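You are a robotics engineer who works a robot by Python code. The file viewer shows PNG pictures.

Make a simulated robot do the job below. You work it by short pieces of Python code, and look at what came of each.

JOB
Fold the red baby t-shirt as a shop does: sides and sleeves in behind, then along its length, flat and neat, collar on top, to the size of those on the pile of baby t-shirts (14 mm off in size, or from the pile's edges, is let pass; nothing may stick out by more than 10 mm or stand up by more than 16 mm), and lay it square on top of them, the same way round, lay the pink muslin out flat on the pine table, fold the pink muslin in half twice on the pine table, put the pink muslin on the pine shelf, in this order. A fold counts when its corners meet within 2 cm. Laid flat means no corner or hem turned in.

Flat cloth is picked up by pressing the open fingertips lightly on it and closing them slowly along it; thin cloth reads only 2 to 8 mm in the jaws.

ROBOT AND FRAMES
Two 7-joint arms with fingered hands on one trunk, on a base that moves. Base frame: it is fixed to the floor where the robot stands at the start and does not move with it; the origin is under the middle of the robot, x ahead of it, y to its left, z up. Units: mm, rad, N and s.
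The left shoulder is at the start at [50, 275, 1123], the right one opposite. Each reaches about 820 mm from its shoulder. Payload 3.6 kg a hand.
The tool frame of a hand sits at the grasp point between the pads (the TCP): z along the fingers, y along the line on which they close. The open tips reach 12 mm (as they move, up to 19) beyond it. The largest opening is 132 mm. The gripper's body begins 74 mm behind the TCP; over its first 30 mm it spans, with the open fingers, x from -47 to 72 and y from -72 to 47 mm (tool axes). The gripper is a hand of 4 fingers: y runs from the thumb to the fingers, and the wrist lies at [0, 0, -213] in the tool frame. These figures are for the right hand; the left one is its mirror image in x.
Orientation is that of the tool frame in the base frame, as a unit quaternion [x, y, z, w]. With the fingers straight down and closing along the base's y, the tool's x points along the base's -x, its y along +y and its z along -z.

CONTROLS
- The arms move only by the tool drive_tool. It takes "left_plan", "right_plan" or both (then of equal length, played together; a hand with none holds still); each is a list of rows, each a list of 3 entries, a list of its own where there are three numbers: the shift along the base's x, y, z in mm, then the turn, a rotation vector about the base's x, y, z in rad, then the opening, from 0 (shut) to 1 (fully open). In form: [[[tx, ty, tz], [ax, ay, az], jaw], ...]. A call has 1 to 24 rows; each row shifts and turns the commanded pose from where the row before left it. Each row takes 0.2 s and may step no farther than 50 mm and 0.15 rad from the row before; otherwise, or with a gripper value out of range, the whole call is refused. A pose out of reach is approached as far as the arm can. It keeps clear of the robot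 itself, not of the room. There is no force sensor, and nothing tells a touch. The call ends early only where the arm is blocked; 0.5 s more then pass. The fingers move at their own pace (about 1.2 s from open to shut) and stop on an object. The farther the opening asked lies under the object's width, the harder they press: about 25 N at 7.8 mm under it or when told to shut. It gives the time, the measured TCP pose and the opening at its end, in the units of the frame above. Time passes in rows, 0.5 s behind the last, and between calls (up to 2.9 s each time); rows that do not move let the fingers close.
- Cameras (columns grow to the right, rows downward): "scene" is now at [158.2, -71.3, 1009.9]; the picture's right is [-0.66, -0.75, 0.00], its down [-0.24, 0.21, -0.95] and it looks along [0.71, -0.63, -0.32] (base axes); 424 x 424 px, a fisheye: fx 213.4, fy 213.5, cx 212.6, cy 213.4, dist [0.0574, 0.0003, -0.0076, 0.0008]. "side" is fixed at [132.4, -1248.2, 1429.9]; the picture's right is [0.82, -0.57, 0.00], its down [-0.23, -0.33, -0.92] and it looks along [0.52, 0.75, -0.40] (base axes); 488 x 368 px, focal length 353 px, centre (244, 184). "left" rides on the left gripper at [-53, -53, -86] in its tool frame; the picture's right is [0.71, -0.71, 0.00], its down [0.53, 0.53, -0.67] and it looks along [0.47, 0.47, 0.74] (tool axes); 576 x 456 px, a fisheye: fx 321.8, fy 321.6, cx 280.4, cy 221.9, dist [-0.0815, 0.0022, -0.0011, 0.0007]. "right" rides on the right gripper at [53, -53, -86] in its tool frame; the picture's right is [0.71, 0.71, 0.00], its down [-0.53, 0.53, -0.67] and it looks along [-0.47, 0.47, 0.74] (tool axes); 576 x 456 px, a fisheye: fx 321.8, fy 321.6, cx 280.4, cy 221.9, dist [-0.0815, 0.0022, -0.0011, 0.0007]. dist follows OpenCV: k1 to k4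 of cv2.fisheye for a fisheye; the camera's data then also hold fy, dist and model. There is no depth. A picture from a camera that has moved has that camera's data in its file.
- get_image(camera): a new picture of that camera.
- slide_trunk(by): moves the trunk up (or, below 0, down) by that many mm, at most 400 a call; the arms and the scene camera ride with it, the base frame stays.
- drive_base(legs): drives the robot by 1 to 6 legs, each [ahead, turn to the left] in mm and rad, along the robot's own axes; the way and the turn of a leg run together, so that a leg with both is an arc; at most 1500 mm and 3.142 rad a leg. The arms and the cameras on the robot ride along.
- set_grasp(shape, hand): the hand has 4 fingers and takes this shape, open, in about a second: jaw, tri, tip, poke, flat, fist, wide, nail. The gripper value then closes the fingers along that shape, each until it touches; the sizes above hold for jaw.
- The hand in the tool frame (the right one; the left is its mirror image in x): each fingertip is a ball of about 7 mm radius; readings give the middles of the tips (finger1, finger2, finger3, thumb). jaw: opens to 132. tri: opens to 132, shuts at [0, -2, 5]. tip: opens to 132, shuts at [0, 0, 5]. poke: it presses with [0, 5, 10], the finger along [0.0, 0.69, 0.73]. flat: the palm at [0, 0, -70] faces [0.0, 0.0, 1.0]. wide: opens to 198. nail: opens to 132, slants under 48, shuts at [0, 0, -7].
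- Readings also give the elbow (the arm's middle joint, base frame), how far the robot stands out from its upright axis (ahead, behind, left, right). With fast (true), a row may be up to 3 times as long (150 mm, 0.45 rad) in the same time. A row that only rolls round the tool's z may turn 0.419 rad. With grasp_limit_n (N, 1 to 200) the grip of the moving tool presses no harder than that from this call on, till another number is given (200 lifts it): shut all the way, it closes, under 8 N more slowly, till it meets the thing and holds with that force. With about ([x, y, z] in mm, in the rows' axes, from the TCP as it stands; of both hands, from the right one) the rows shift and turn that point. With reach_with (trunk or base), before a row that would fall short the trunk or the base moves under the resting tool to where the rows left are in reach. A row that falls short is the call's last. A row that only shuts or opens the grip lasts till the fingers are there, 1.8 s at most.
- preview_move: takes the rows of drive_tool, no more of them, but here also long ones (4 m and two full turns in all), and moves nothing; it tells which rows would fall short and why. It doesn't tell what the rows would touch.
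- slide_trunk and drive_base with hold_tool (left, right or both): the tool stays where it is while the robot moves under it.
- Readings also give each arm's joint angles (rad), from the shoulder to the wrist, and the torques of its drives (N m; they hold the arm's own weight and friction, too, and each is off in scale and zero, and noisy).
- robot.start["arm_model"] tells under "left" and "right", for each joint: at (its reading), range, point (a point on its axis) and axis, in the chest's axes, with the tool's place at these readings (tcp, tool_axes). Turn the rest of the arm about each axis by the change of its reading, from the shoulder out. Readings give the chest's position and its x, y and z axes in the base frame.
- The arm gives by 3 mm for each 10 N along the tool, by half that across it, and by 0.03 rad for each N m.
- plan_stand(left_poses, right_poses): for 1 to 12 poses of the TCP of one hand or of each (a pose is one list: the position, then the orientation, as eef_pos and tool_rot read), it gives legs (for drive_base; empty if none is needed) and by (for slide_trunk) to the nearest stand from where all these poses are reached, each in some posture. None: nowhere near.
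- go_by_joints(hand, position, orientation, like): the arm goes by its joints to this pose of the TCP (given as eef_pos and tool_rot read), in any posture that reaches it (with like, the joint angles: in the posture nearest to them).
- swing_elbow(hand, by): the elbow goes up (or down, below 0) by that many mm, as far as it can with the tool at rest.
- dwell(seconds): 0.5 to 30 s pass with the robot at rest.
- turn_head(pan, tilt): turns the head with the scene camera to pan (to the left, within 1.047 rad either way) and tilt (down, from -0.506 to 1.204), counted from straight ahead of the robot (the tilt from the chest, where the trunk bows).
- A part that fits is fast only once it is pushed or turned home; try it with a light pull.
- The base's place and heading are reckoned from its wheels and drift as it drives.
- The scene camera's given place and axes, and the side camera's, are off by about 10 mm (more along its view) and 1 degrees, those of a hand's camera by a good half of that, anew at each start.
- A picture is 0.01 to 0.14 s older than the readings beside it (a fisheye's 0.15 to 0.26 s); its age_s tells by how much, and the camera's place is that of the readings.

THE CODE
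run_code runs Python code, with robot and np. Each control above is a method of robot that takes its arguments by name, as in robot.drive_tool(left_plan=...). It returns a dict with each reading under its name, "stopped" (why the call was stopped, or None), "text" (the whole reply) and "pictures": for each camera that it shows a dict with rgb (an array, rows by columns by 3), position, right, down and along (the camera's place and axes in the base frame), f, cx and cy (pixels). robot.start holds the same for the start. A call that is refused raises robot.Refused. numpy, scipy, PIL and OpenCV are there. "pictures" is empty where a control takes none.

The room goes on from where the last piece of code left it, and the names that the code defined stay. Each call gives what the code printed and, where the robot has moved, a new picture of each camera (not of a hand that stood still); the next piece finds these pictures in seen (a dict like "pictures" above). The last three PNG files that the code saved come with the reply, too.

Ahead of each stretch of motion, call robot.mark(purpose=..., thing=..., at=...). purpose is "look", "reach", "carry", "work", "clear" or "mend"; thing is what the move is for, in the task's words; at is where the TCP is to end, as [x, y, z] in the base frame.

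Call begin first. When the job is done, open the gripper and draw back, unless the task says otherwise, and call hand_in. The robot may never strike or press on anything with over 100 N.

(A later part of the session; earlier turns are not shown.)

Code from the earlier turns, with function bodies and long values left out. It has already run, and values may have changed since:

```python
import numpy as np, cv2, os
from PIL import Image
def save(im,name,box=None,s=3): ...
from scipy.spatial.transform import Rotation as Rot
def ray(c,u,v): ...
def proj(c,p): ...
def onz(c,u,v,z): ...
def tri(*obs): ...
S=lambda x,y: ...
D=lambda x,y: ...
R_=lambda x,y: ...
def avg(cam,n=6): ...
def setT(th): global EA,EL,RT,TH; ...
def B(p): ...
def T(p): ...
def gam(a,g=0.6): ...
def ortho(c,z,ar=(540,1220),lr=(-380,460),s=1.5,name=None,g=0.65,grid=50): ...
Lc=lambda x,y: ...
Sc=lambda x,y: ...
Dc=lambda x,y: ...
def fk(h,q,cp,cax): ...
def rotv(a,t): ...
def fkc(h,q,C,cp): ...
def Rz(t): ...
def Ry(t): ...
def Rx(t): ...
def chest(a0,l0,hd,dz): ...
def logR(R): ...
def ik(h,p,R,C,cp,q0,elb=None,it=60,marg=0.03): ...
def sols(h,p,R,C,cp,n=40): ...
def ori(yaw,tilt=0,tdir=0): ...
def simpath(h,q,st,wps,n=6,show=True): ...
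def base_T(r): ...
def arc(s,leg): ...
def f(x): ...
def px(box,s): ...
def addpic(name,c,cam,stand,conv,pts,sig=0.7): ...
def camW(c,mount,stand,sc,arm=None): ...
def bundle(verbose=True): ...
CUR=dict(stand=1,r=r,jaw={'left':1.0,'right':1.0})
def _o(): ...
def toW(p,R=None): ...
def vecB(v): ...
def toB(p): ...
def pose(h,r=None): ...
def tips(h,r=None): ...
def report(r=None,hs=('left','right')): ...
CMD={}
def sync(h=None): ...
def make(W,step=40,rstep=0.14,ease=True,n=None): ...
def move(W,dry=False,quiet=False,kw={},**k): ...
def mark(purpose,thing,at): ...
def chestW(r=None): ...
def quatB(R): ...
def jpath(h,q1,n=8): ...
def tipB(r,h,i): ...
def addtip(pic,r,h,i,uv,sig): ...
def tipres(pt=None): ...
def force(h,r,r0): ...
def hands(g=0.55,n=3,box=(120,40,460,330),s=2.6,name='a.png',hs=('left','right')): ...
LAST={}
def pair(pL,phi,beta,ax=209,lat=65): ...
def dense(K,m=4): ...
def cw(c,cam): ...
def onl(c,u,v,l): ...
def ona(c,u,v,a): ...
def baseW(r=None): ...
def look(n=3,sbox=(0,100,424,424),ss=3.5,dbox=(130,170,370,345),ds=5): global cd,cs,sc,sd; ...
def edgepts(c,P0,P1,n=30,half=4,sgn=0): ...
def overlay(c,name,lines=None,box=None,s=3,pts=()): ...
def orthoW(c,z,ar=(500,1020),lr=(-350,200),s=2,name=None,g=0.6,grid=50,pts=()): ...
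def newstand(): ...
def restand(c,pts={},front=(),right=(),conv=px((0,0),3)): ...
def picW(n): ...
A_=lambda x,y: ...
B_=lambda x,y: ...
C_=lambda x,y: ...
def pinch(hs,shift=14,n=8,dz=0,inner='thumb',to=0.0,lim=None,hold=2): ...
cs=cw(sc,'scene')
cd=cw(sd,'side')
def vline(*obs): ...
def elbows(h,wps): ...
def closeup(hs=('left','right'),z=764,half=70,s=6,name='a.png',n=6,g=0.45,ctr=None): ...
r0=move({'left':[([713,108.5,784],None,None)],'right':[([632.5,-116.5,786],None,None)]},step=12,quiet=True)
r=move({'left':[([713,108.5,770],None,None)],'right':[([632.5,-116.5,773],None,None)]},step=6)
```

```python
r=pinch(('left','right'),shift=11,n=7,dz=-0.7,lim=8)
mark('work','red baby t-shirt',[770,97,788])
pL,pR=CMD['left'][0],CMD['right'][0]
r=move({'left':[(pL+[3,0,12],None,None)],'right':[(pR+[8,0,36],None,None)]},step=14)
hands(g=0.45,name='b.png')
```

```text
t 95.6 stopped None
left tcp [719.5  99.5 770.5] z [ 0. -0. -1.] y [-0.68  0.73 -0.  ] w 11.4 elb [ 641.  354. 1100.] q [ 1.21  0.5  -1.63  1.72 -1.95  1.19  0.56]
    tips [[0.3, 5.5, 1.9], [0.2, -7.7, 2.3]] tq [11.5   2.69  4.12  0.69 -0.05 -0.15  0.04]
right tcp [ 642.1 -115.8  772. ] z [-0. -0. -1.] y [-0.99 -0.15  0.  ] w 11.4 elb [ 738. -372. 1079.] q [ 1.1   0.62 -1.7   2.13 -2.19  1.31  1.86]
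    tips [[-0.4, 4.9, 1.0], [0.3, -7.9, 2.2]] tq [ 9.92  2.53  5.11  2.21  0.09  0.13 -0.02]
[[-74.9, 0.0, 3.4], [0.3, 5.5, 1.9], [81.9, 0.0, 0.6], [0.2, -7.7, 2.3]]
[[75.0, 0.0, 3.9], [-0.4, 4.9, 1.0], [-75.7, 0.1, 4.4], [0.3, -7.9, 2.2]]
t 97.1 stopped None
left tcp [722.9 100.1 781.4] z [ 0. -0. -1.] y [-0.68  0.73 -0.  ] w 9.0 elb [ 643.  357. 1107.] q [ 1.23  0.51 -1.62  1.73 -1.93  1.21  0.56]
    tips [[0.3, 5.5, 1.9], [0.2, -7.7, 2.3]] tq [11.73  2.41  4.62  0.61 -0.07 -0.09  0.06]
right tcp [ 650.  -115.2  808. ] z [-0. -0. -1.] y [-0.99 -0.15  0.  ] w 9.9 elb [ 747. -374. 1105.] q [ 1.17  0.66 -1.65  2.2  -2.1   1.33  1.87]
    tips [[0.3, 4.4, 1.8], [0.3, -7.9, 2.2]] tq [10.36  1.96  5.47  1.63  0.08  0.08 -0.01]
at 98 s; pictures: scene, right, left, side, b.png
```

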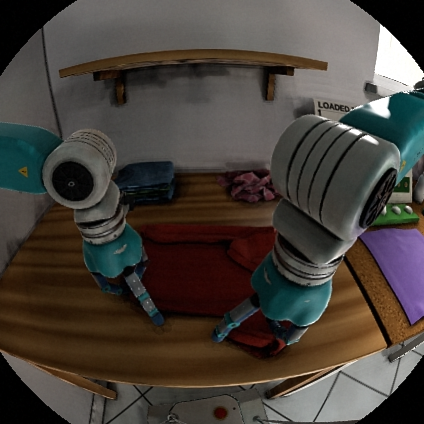

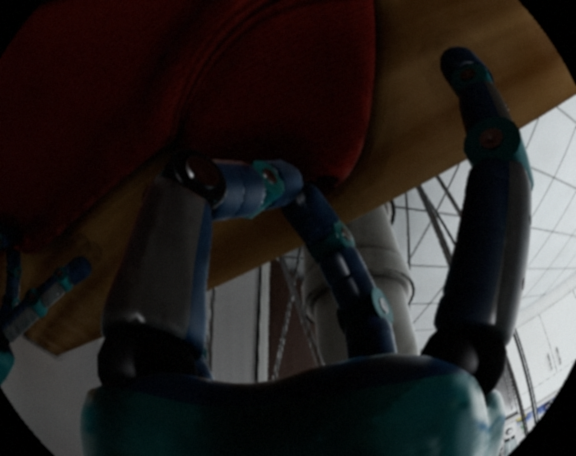

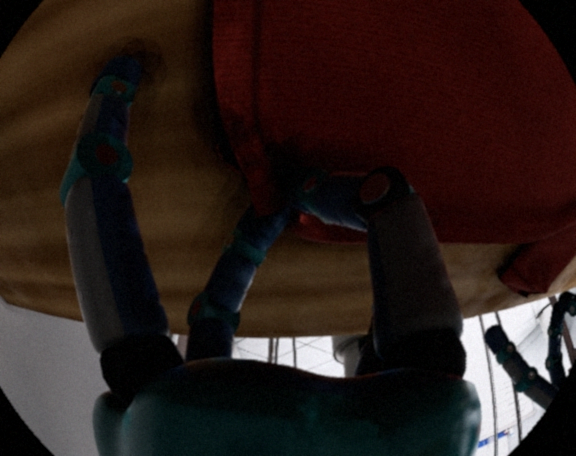

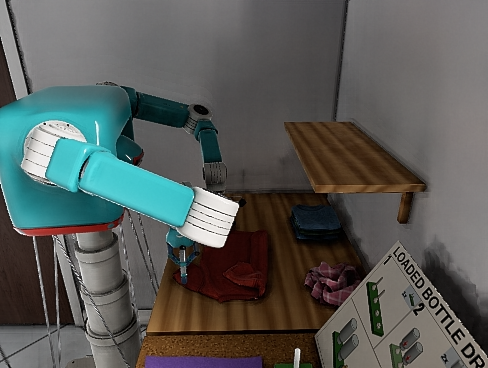

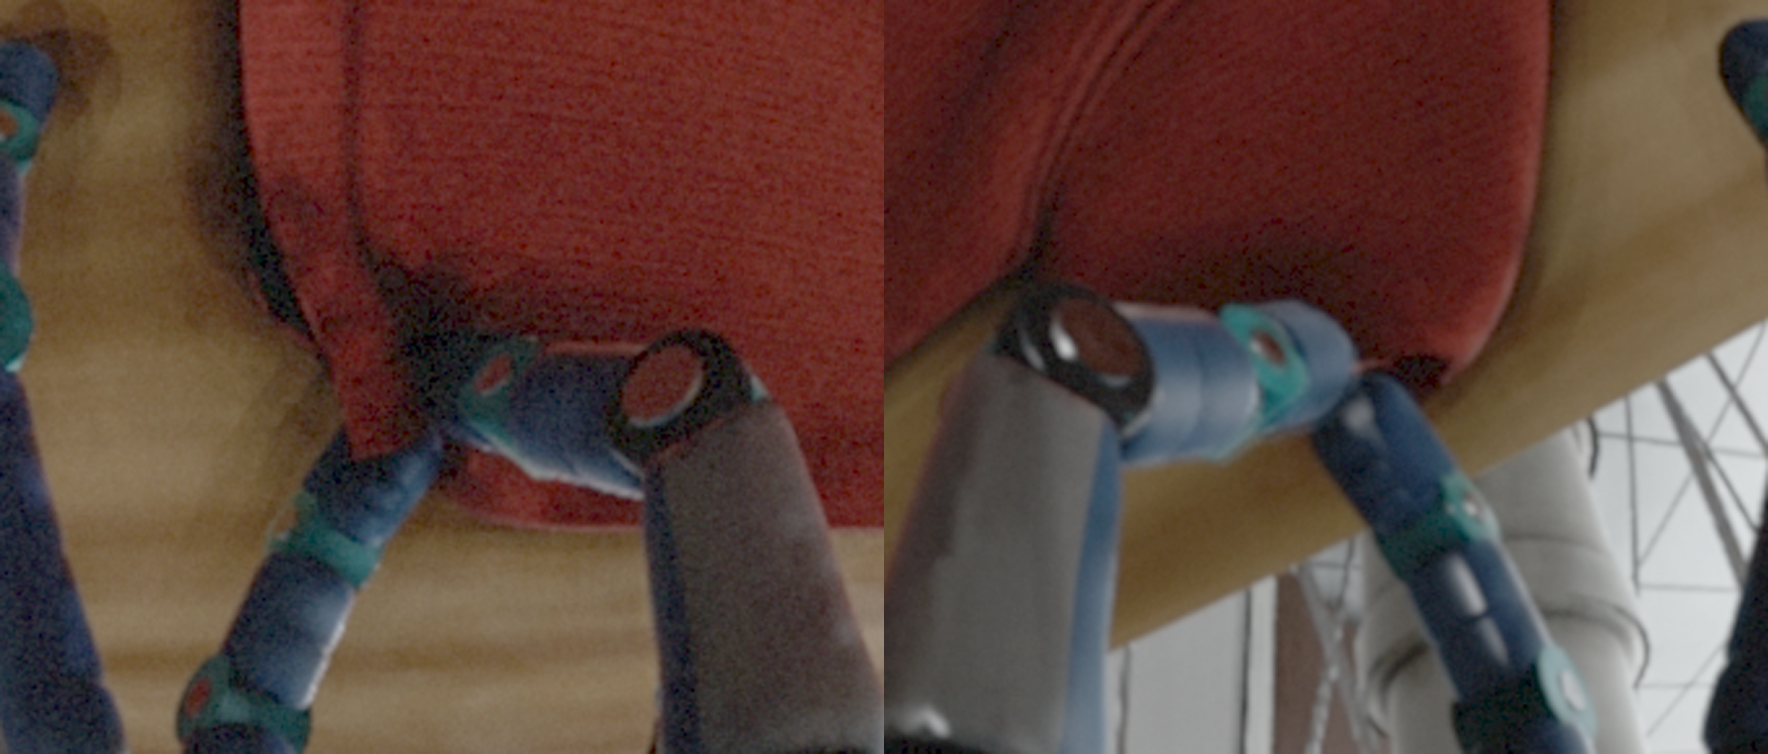

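```python
W={'left':[([732,100,796],ori(55),None),([749,99,802],ori(75),None),([764,98,797],ori(92),None),([772,97,788],ori(105),None)],
   'right':[([680,-118,842],ori(95),None),([733,-122,857],ori(87),None),([786,-127,840],ori(80),None),([820,-130,805],ori(75),None)]}
r=move(W,step=20,rstep=0.11); look(sbox=(80,140,360,380),ss=5); hands(g=0.42,name='c.png',box=(60,0,500,330),s=2.1)
```

```text
t 100.8 stopped None
left tcp [771.2  96.4 788.3] z [ 0. -0. -1.] y [-0.97 -0.26 -0.  ] w 9.0 elb [ 641.  342. 1087.] q [ 1.17  0.45 -1.45  1.53 -1.92  1.31  1.45]
    tips [[0.3, 5.5, 1.9], [0.2, -7.7, 2.3]] tq [12.83  1.82  4.83  0.21 -0.04  0.   -0.01]
right tcp [ 817.4 -131.   804.1] z [ 0. -0. -1.] y [-0.97  0.26 -0.  ] w 0.0 elb [ 748. -392. 1123.] q [ 1.19  0.73 -1.51  1.71 -1.86  1.23  1.68]
    tips [[0.6, 4.2, 4.7], [0.3, -4.9, 5.7]] tq [12.95  3.52  6.23  0.24  0.1   0.2  -0.05]
at 101 s; pictures: scene, right, left, side, a.png, b.png, c.png
```

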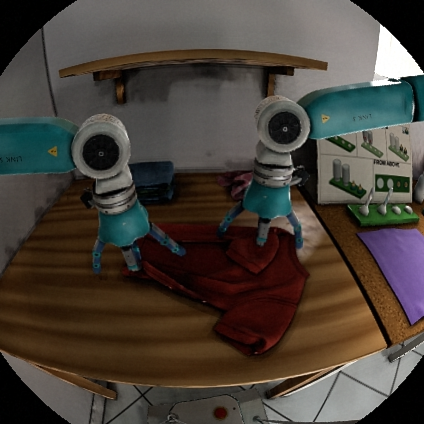

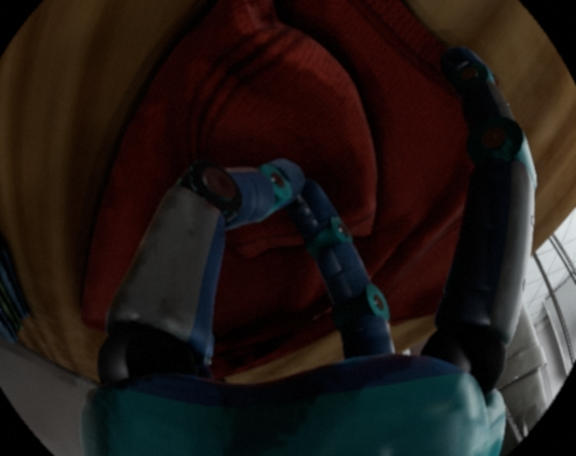

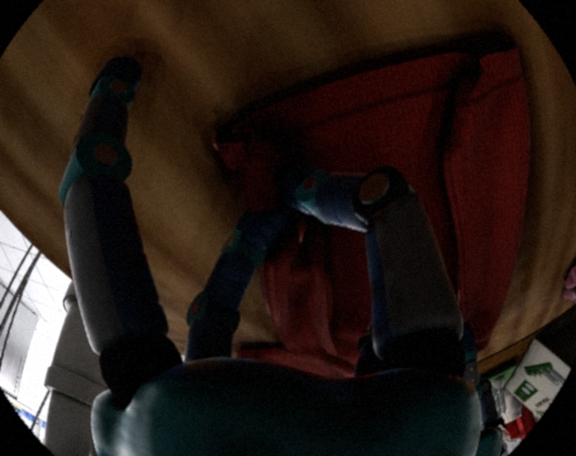

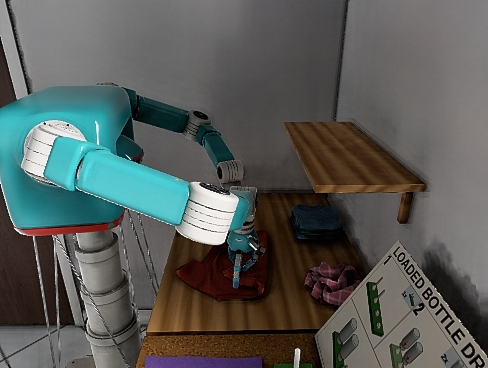

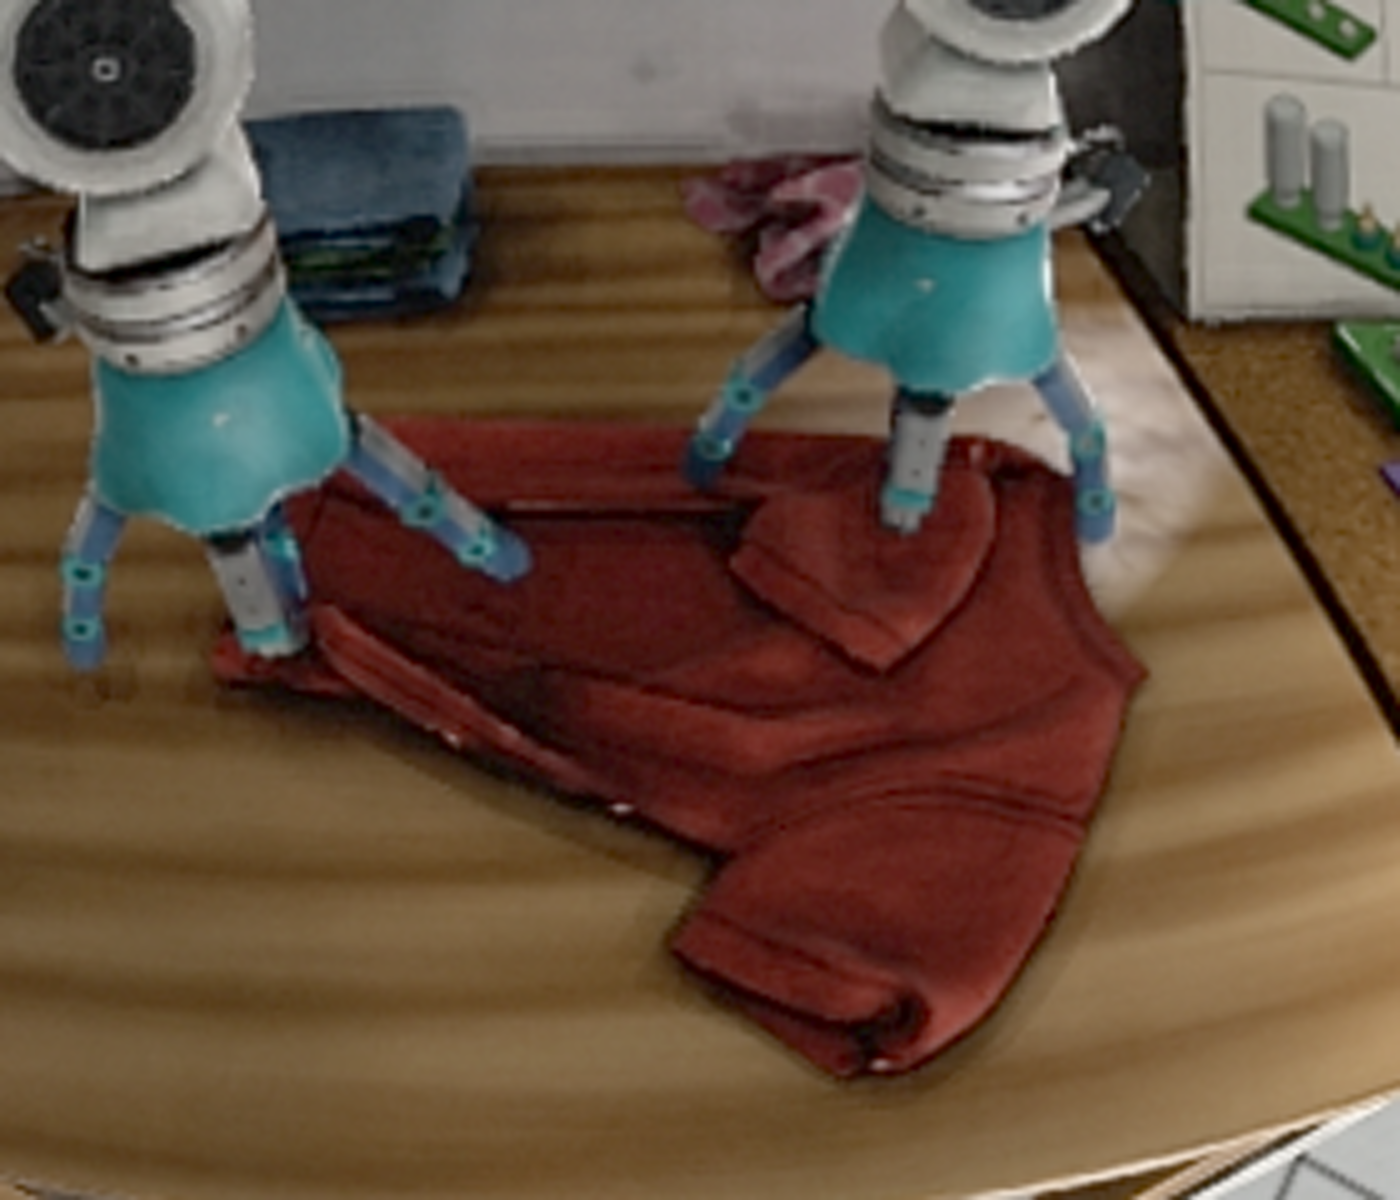

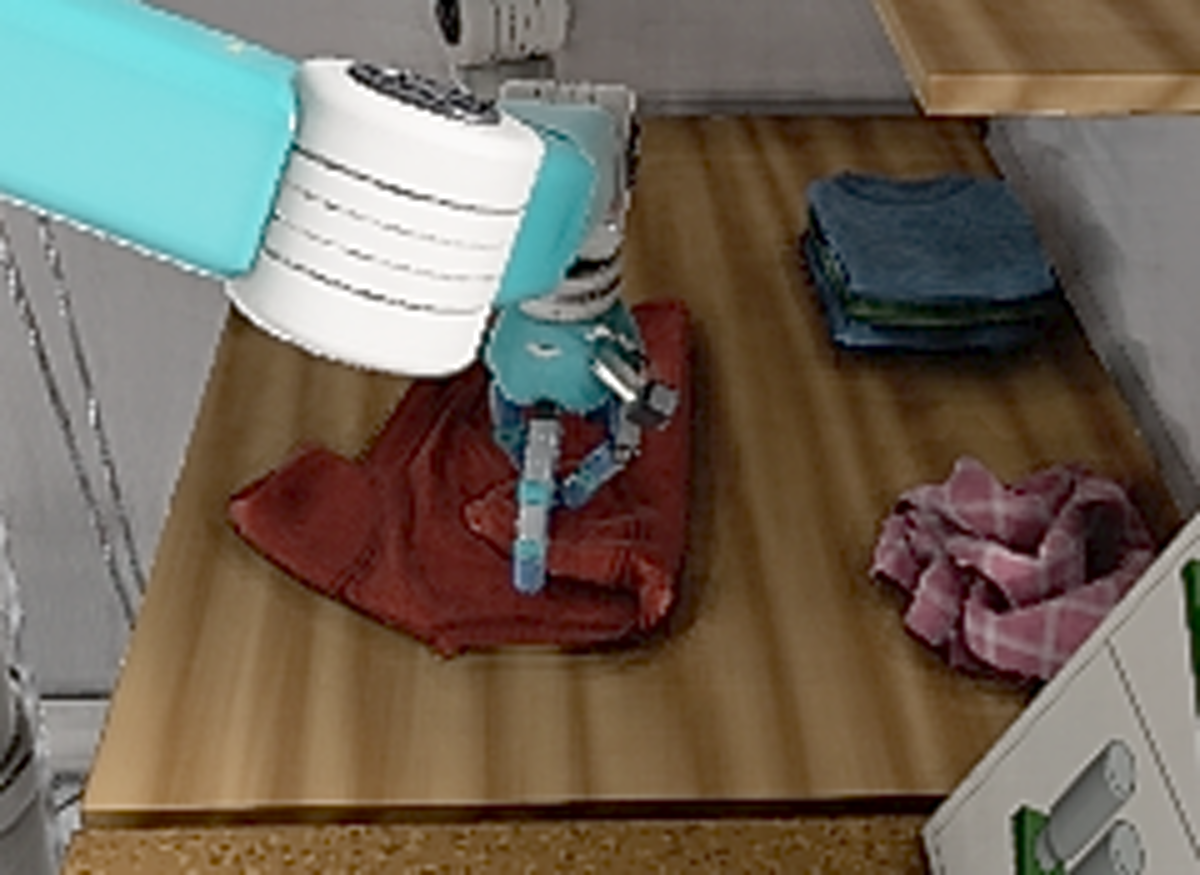

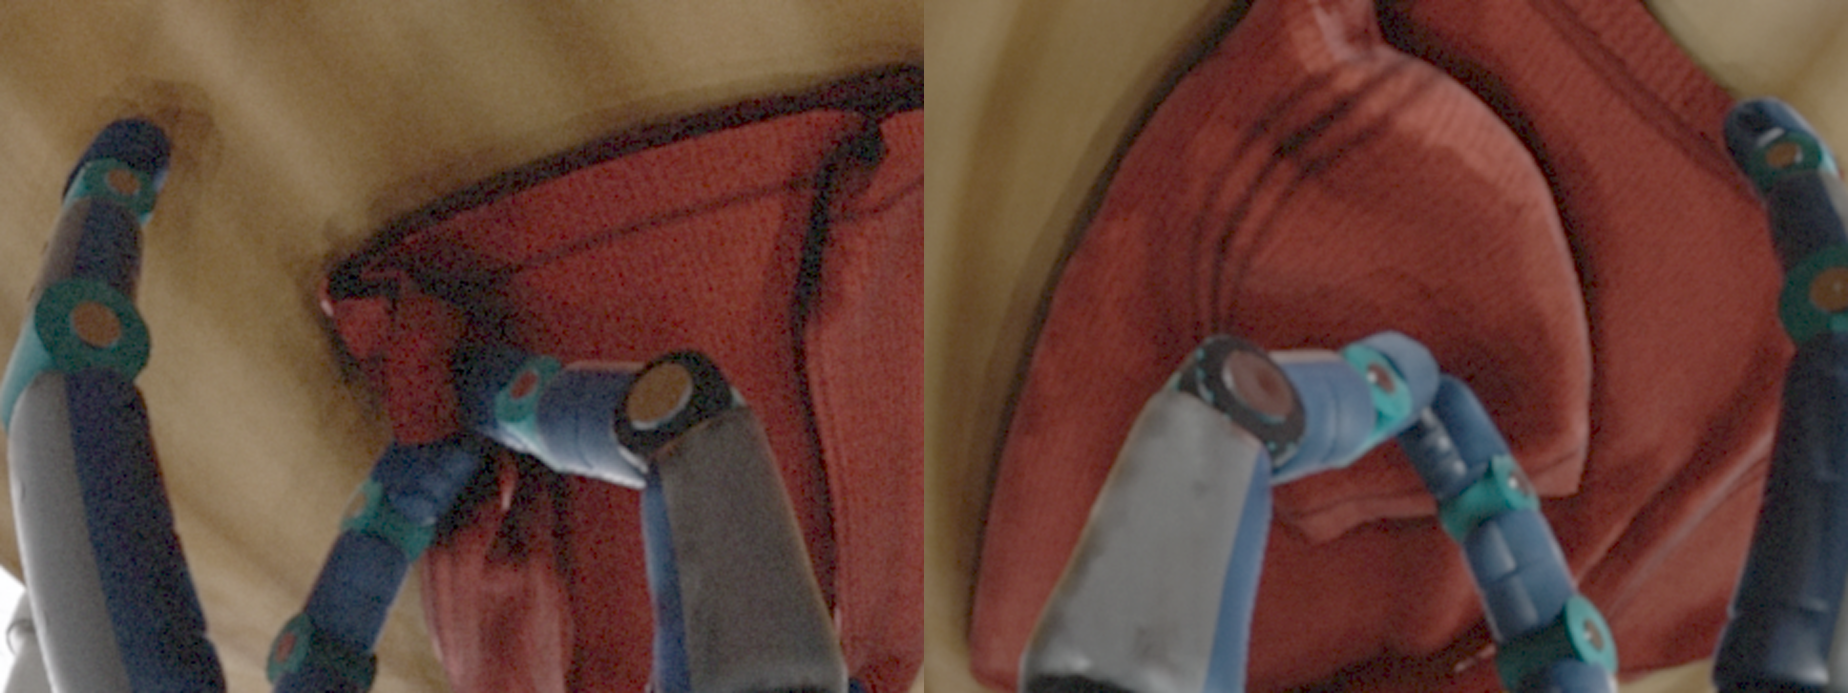

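```python
f5=px((80,140),5); g5=px((130,170),5)
print('tip',tri((cs,*f5(865,1075)),(cd,*g5(232,505))),'dimple',onz(cs,*f5(900,1010),778),'cuff',onz(cs,*f5(672,945),768))
mark('mend','red baby t-shirt',[645,-105,775])
r=move({'left':[([760,98,796],ori(88),None),([745,100,800],ori(72),None),([732,101,794],ori(58),None)],
        'right':[([770,-126,830],ori(82),0.2),([700,-115,835],ori(92),0.3),([650,-105,815],ori(100),0.3)]},step=30)
closeup(hs=('right',),z=772,half=80,s=6,name='c.png'); save(gam(LAST['right']['rgb'],0.42),'a.png',(100,0,450,280),4)
sc=avg('scene',3); sd=avg('side',3); cd=cw(sd,'side'); save(gam(sd['rgb'],0.5),'b.png',(150,225,260,310),10)
```

```text
tip (array([612.67, -90.55, 762.1 ]), [1.7, 1.7]) dimple [627.93 -99.49 778.  ] cuff [657.13 -37.41 768.  ]
t 102.9 stopped None
left tcp [731.4 100.3 794.5] z [ 0.  0. -1.] y [-0.85  0.53 -0.  ] w 9.0 elb [ 642.  358. 1106.] q [ 1.22  0.52 -1.55  1.72 -1.92  1.26  0.78]
    tips [[0.3, 5.5, 1.9], [0.2, -7.7, 2.3]] tq [11.61  3.01  4.7   0.1   0.02 -0.12  0.  ]
right tcp [ 647.3 -106.7  814.7] z [ 0. -0. -1.] y [-0.98 -0.17 -0.  ] w 38.4 elb [ 749. -365. 1105.] q [ 1.18  0.63 -1.63  2.2  -2.09  1.36  1.87]
    tips [[0.0, 27.2, 5.1], [-0.9, -25.3, 6.5]] tq [10.8   2.49  5.45  1.48  0.12  0.08 -0.05]
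at 103 s; pictures: scene, right, left, side, c.png, a.png, b.png
```

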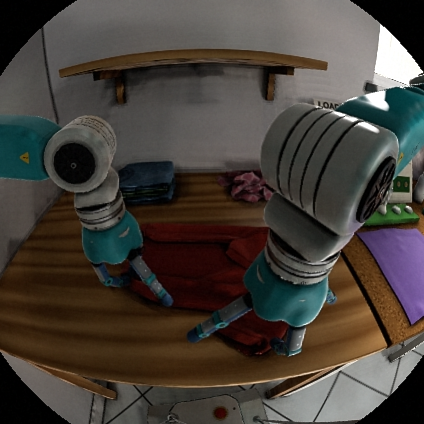

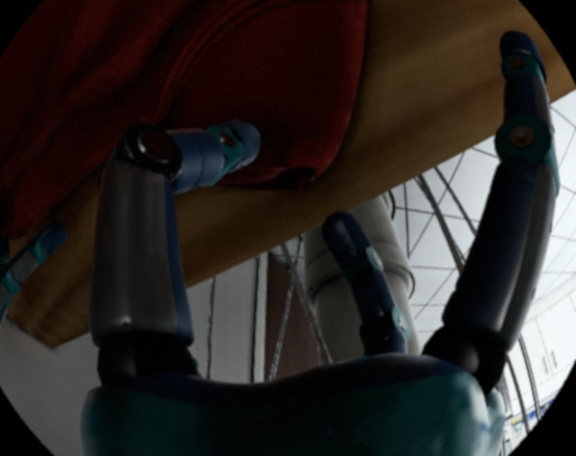

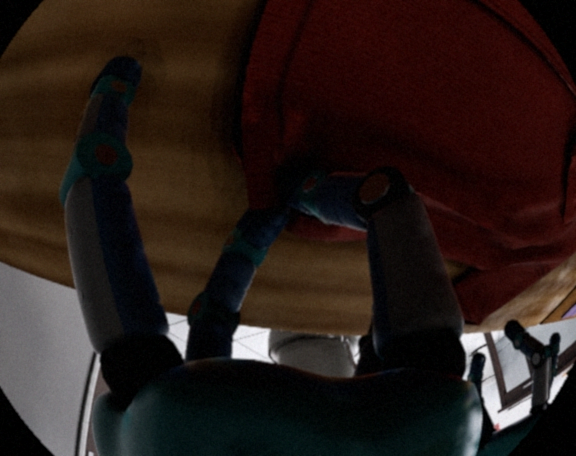

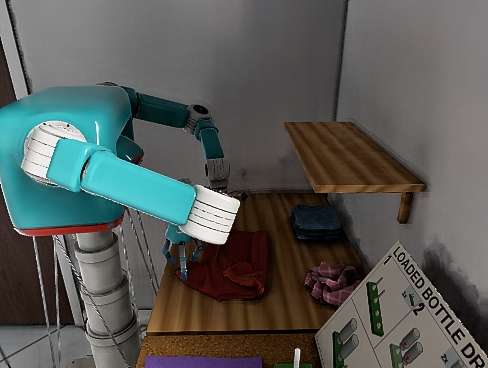

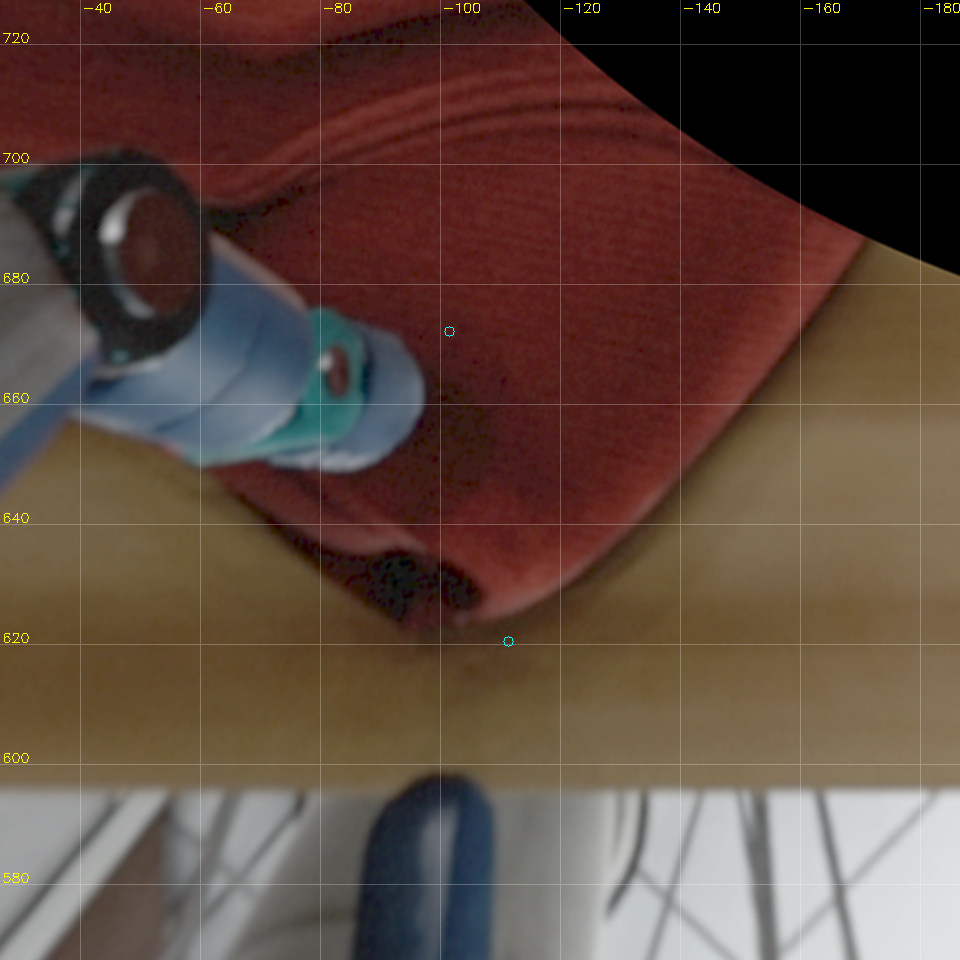

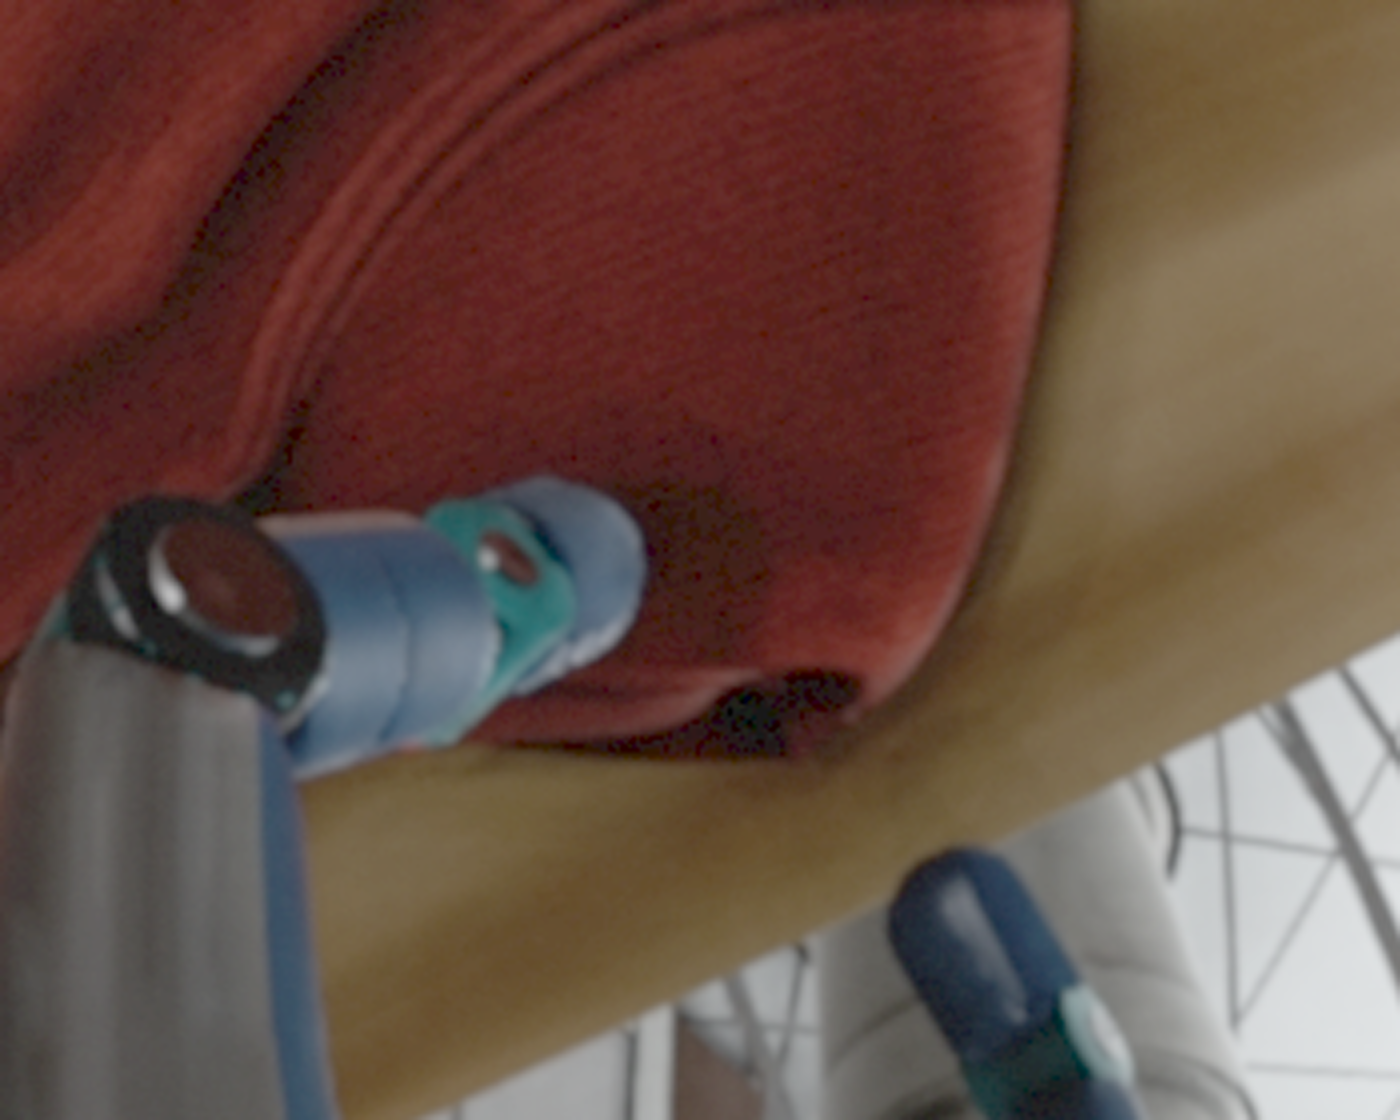

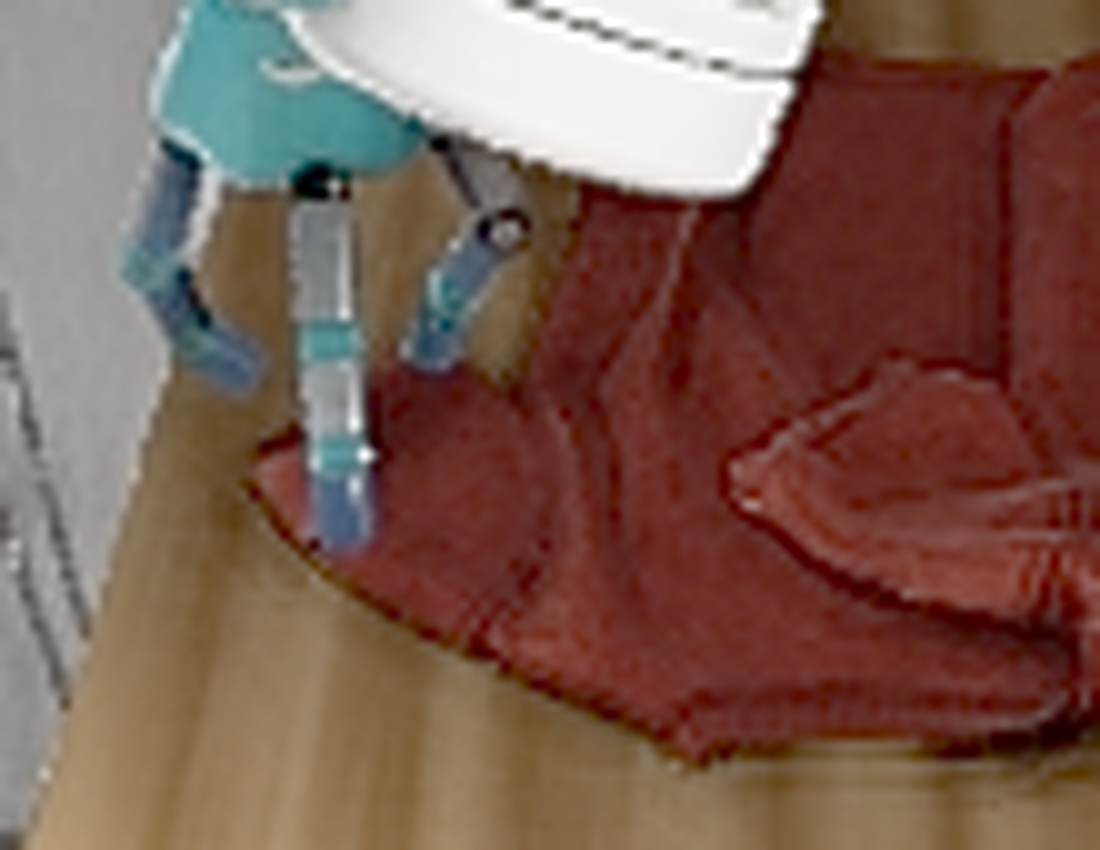

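```python
r0=move({'right':[([644,-100,795],ori(97),0.34)]},step=15,quiet=True)
r=move({'right':[([644,-100,772],None,None)]},step=8); print(force('right',r,r0))
c=avg('right',4); save(gam(c['rgb'],0.42),'b.png',(140,60,440,300),4)
r=pinch(('right',),shift=12,n=8,dz=-0.5,lim=18)
c=avg('right',4); save(gam(c['rgb'],0.42),'a.png',(140,60,440,300),4)
```

```text
t 105.5 stopped None
right tcp [ 642.4 -100.4  773.7] z [ 0.01 -0.   -1.  ] y [-0.99 -0.12 -0.01] w 44.7 elb [ 741. -357. 1078.] q [ 1.11  0.57 -1.69  2.1  -2.18  1.32  1.91]
    tips [[0.4, 29.0, 4.7], [0.1, -27.8, 4.7]] tq [ 8.38  1.63  3.84  1.4   0.23 -0.07 -0.02]
[ 0.98 -0.56  5.14]
t 108.0 stopped None
right tcp [652.5 -99.6 772.4] z [ 0.  0. -1.] y [-0.99 -0.12  0.  ] w 10.8 elb [ 741. -359. 1080.] q [ 1.12  0.58 -1.68  2.08 -2.16  1.3   1.87]
    tips [[0.2, 3.7, 0.8], [-0.2, -9.0, 2.9]] tq [ 9.71  2.26  4.57  0.74 -0.18  0.14 -0.06]
[[77.4, -0.1, 3.4], [0.2, 3.7, 0.8], [-74.8, -0.2, 3.8], [-0.2, -9.0, 2.9]]
at 108 s; pictures: scene, right, side, b.png, a.png
```

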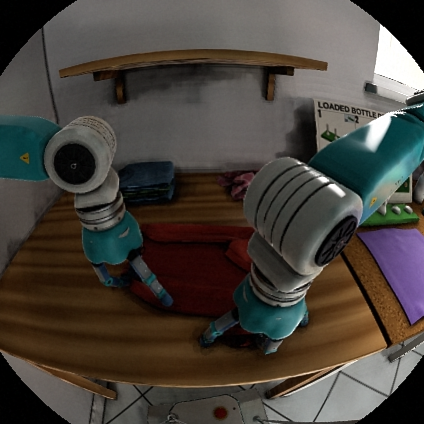

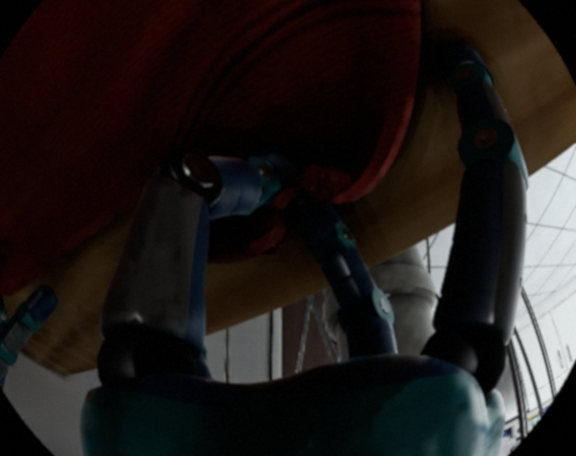

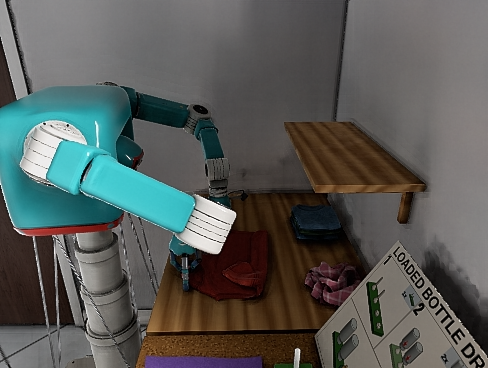

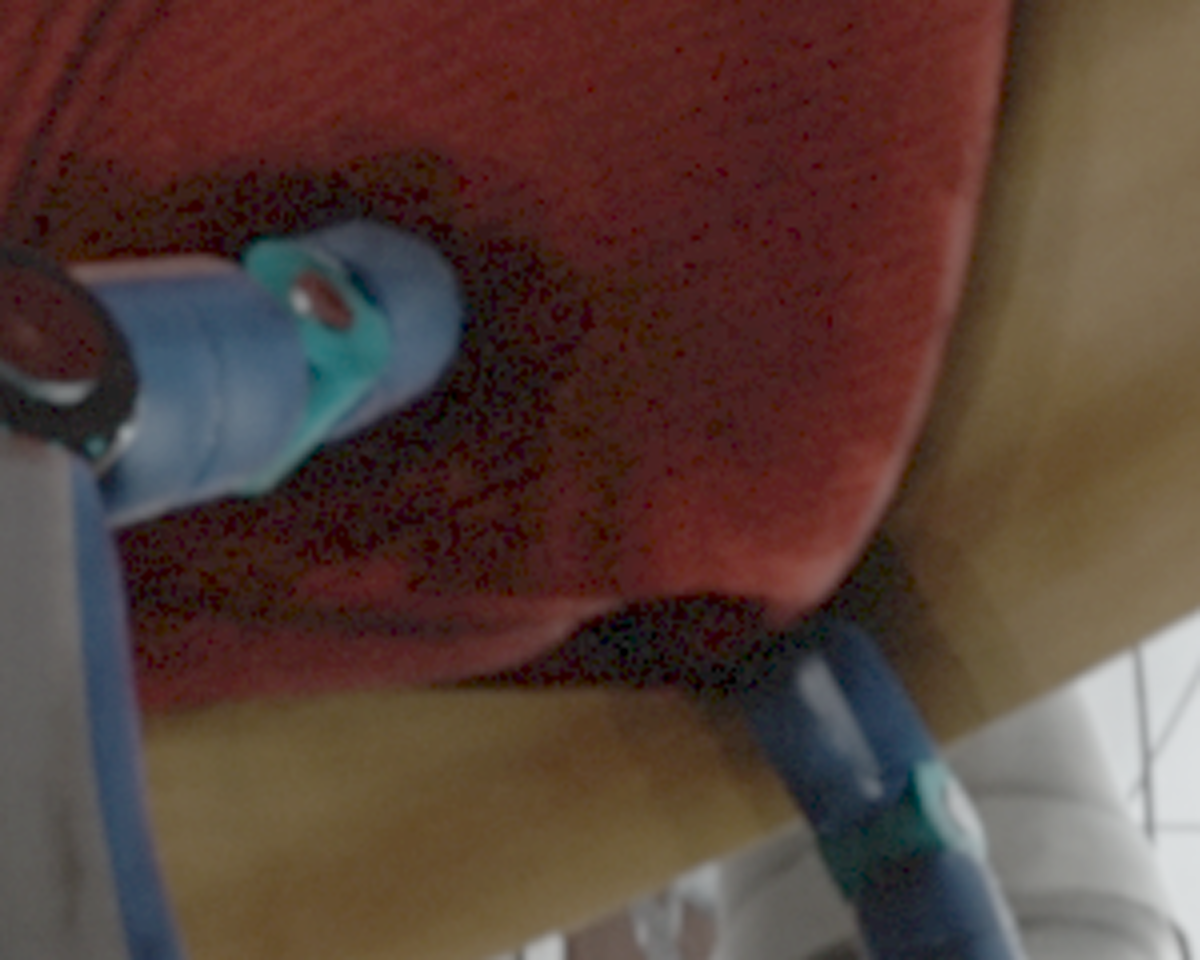

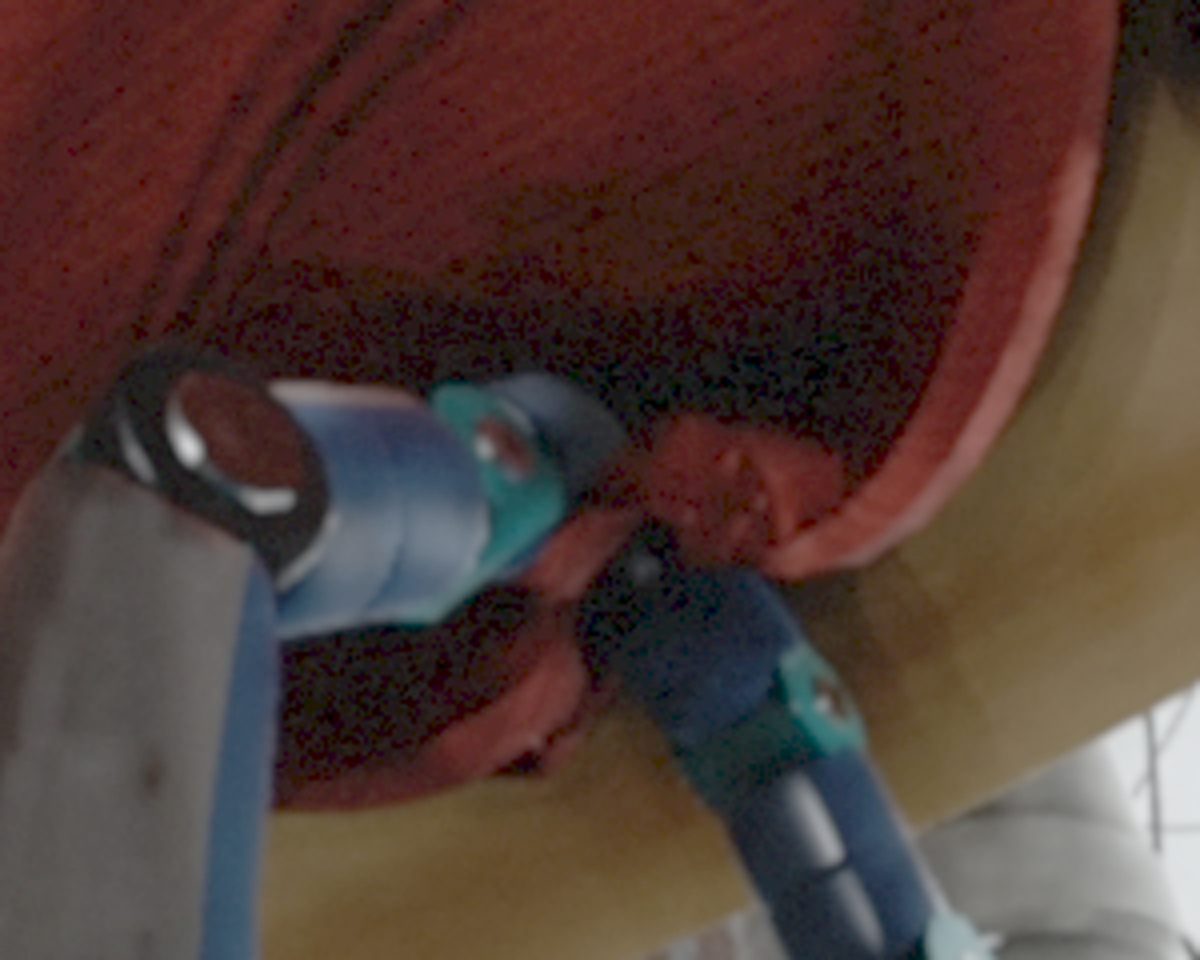

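```python
mark('work','red baby t-shirt',[815,-130,800])
r=move({'left':[([724,102,787],ori(50),None),([726,102,790],ori(52),None),([736,101,798],ori(62),None),([749,99,802],ori(75),None)],
        'right':[([640,-114,783],ori(98),None),([640,-122,800],ori(98),None),([680,-124,838],ori(94),None),([733,-126,852],ori(87),None)]},step=16)
look(sbox=(80,140,360,380),ss=5); hands(g=0.42,name='c.png',box=(60,0,500,330),s=2.1)
```

```text
t 111.0 stopped None
left tcp [748.   97.9 802.1] z [-0. -0. -1.] y [-0.97  0.26  0.  ] w 9.0 elb [ 643.  354. 1103.] q [ 1.21  0.5  -1.5   1.66 -1.9   1.3   1.02]
    tips [[0.3, 5.5, 1.9], [0.1, -7.1, 2.7]] tq [12.08  2.22  4.79  0.69 -0.12 -0.06  0.03]
right tcp [ 730.2 -126.9  851.5] z [ 0.  0. -1.] y [-1.    0.05  0.  ] w 10.8 elb [ 749. -405. 1146.] q [ 1.24  0.8  -1.52  2.09 -1.9   1.32  1.8 ]
    tips [[0.2, 3.7, 0.8], [-0.1, -8.7, 3.8]] tq [11.62  3.41  5.88  1.02 -0.04  0.05 -0.05]
at 113 s; pictures: scene, right, left, side, a.png, b.png, c.png
```

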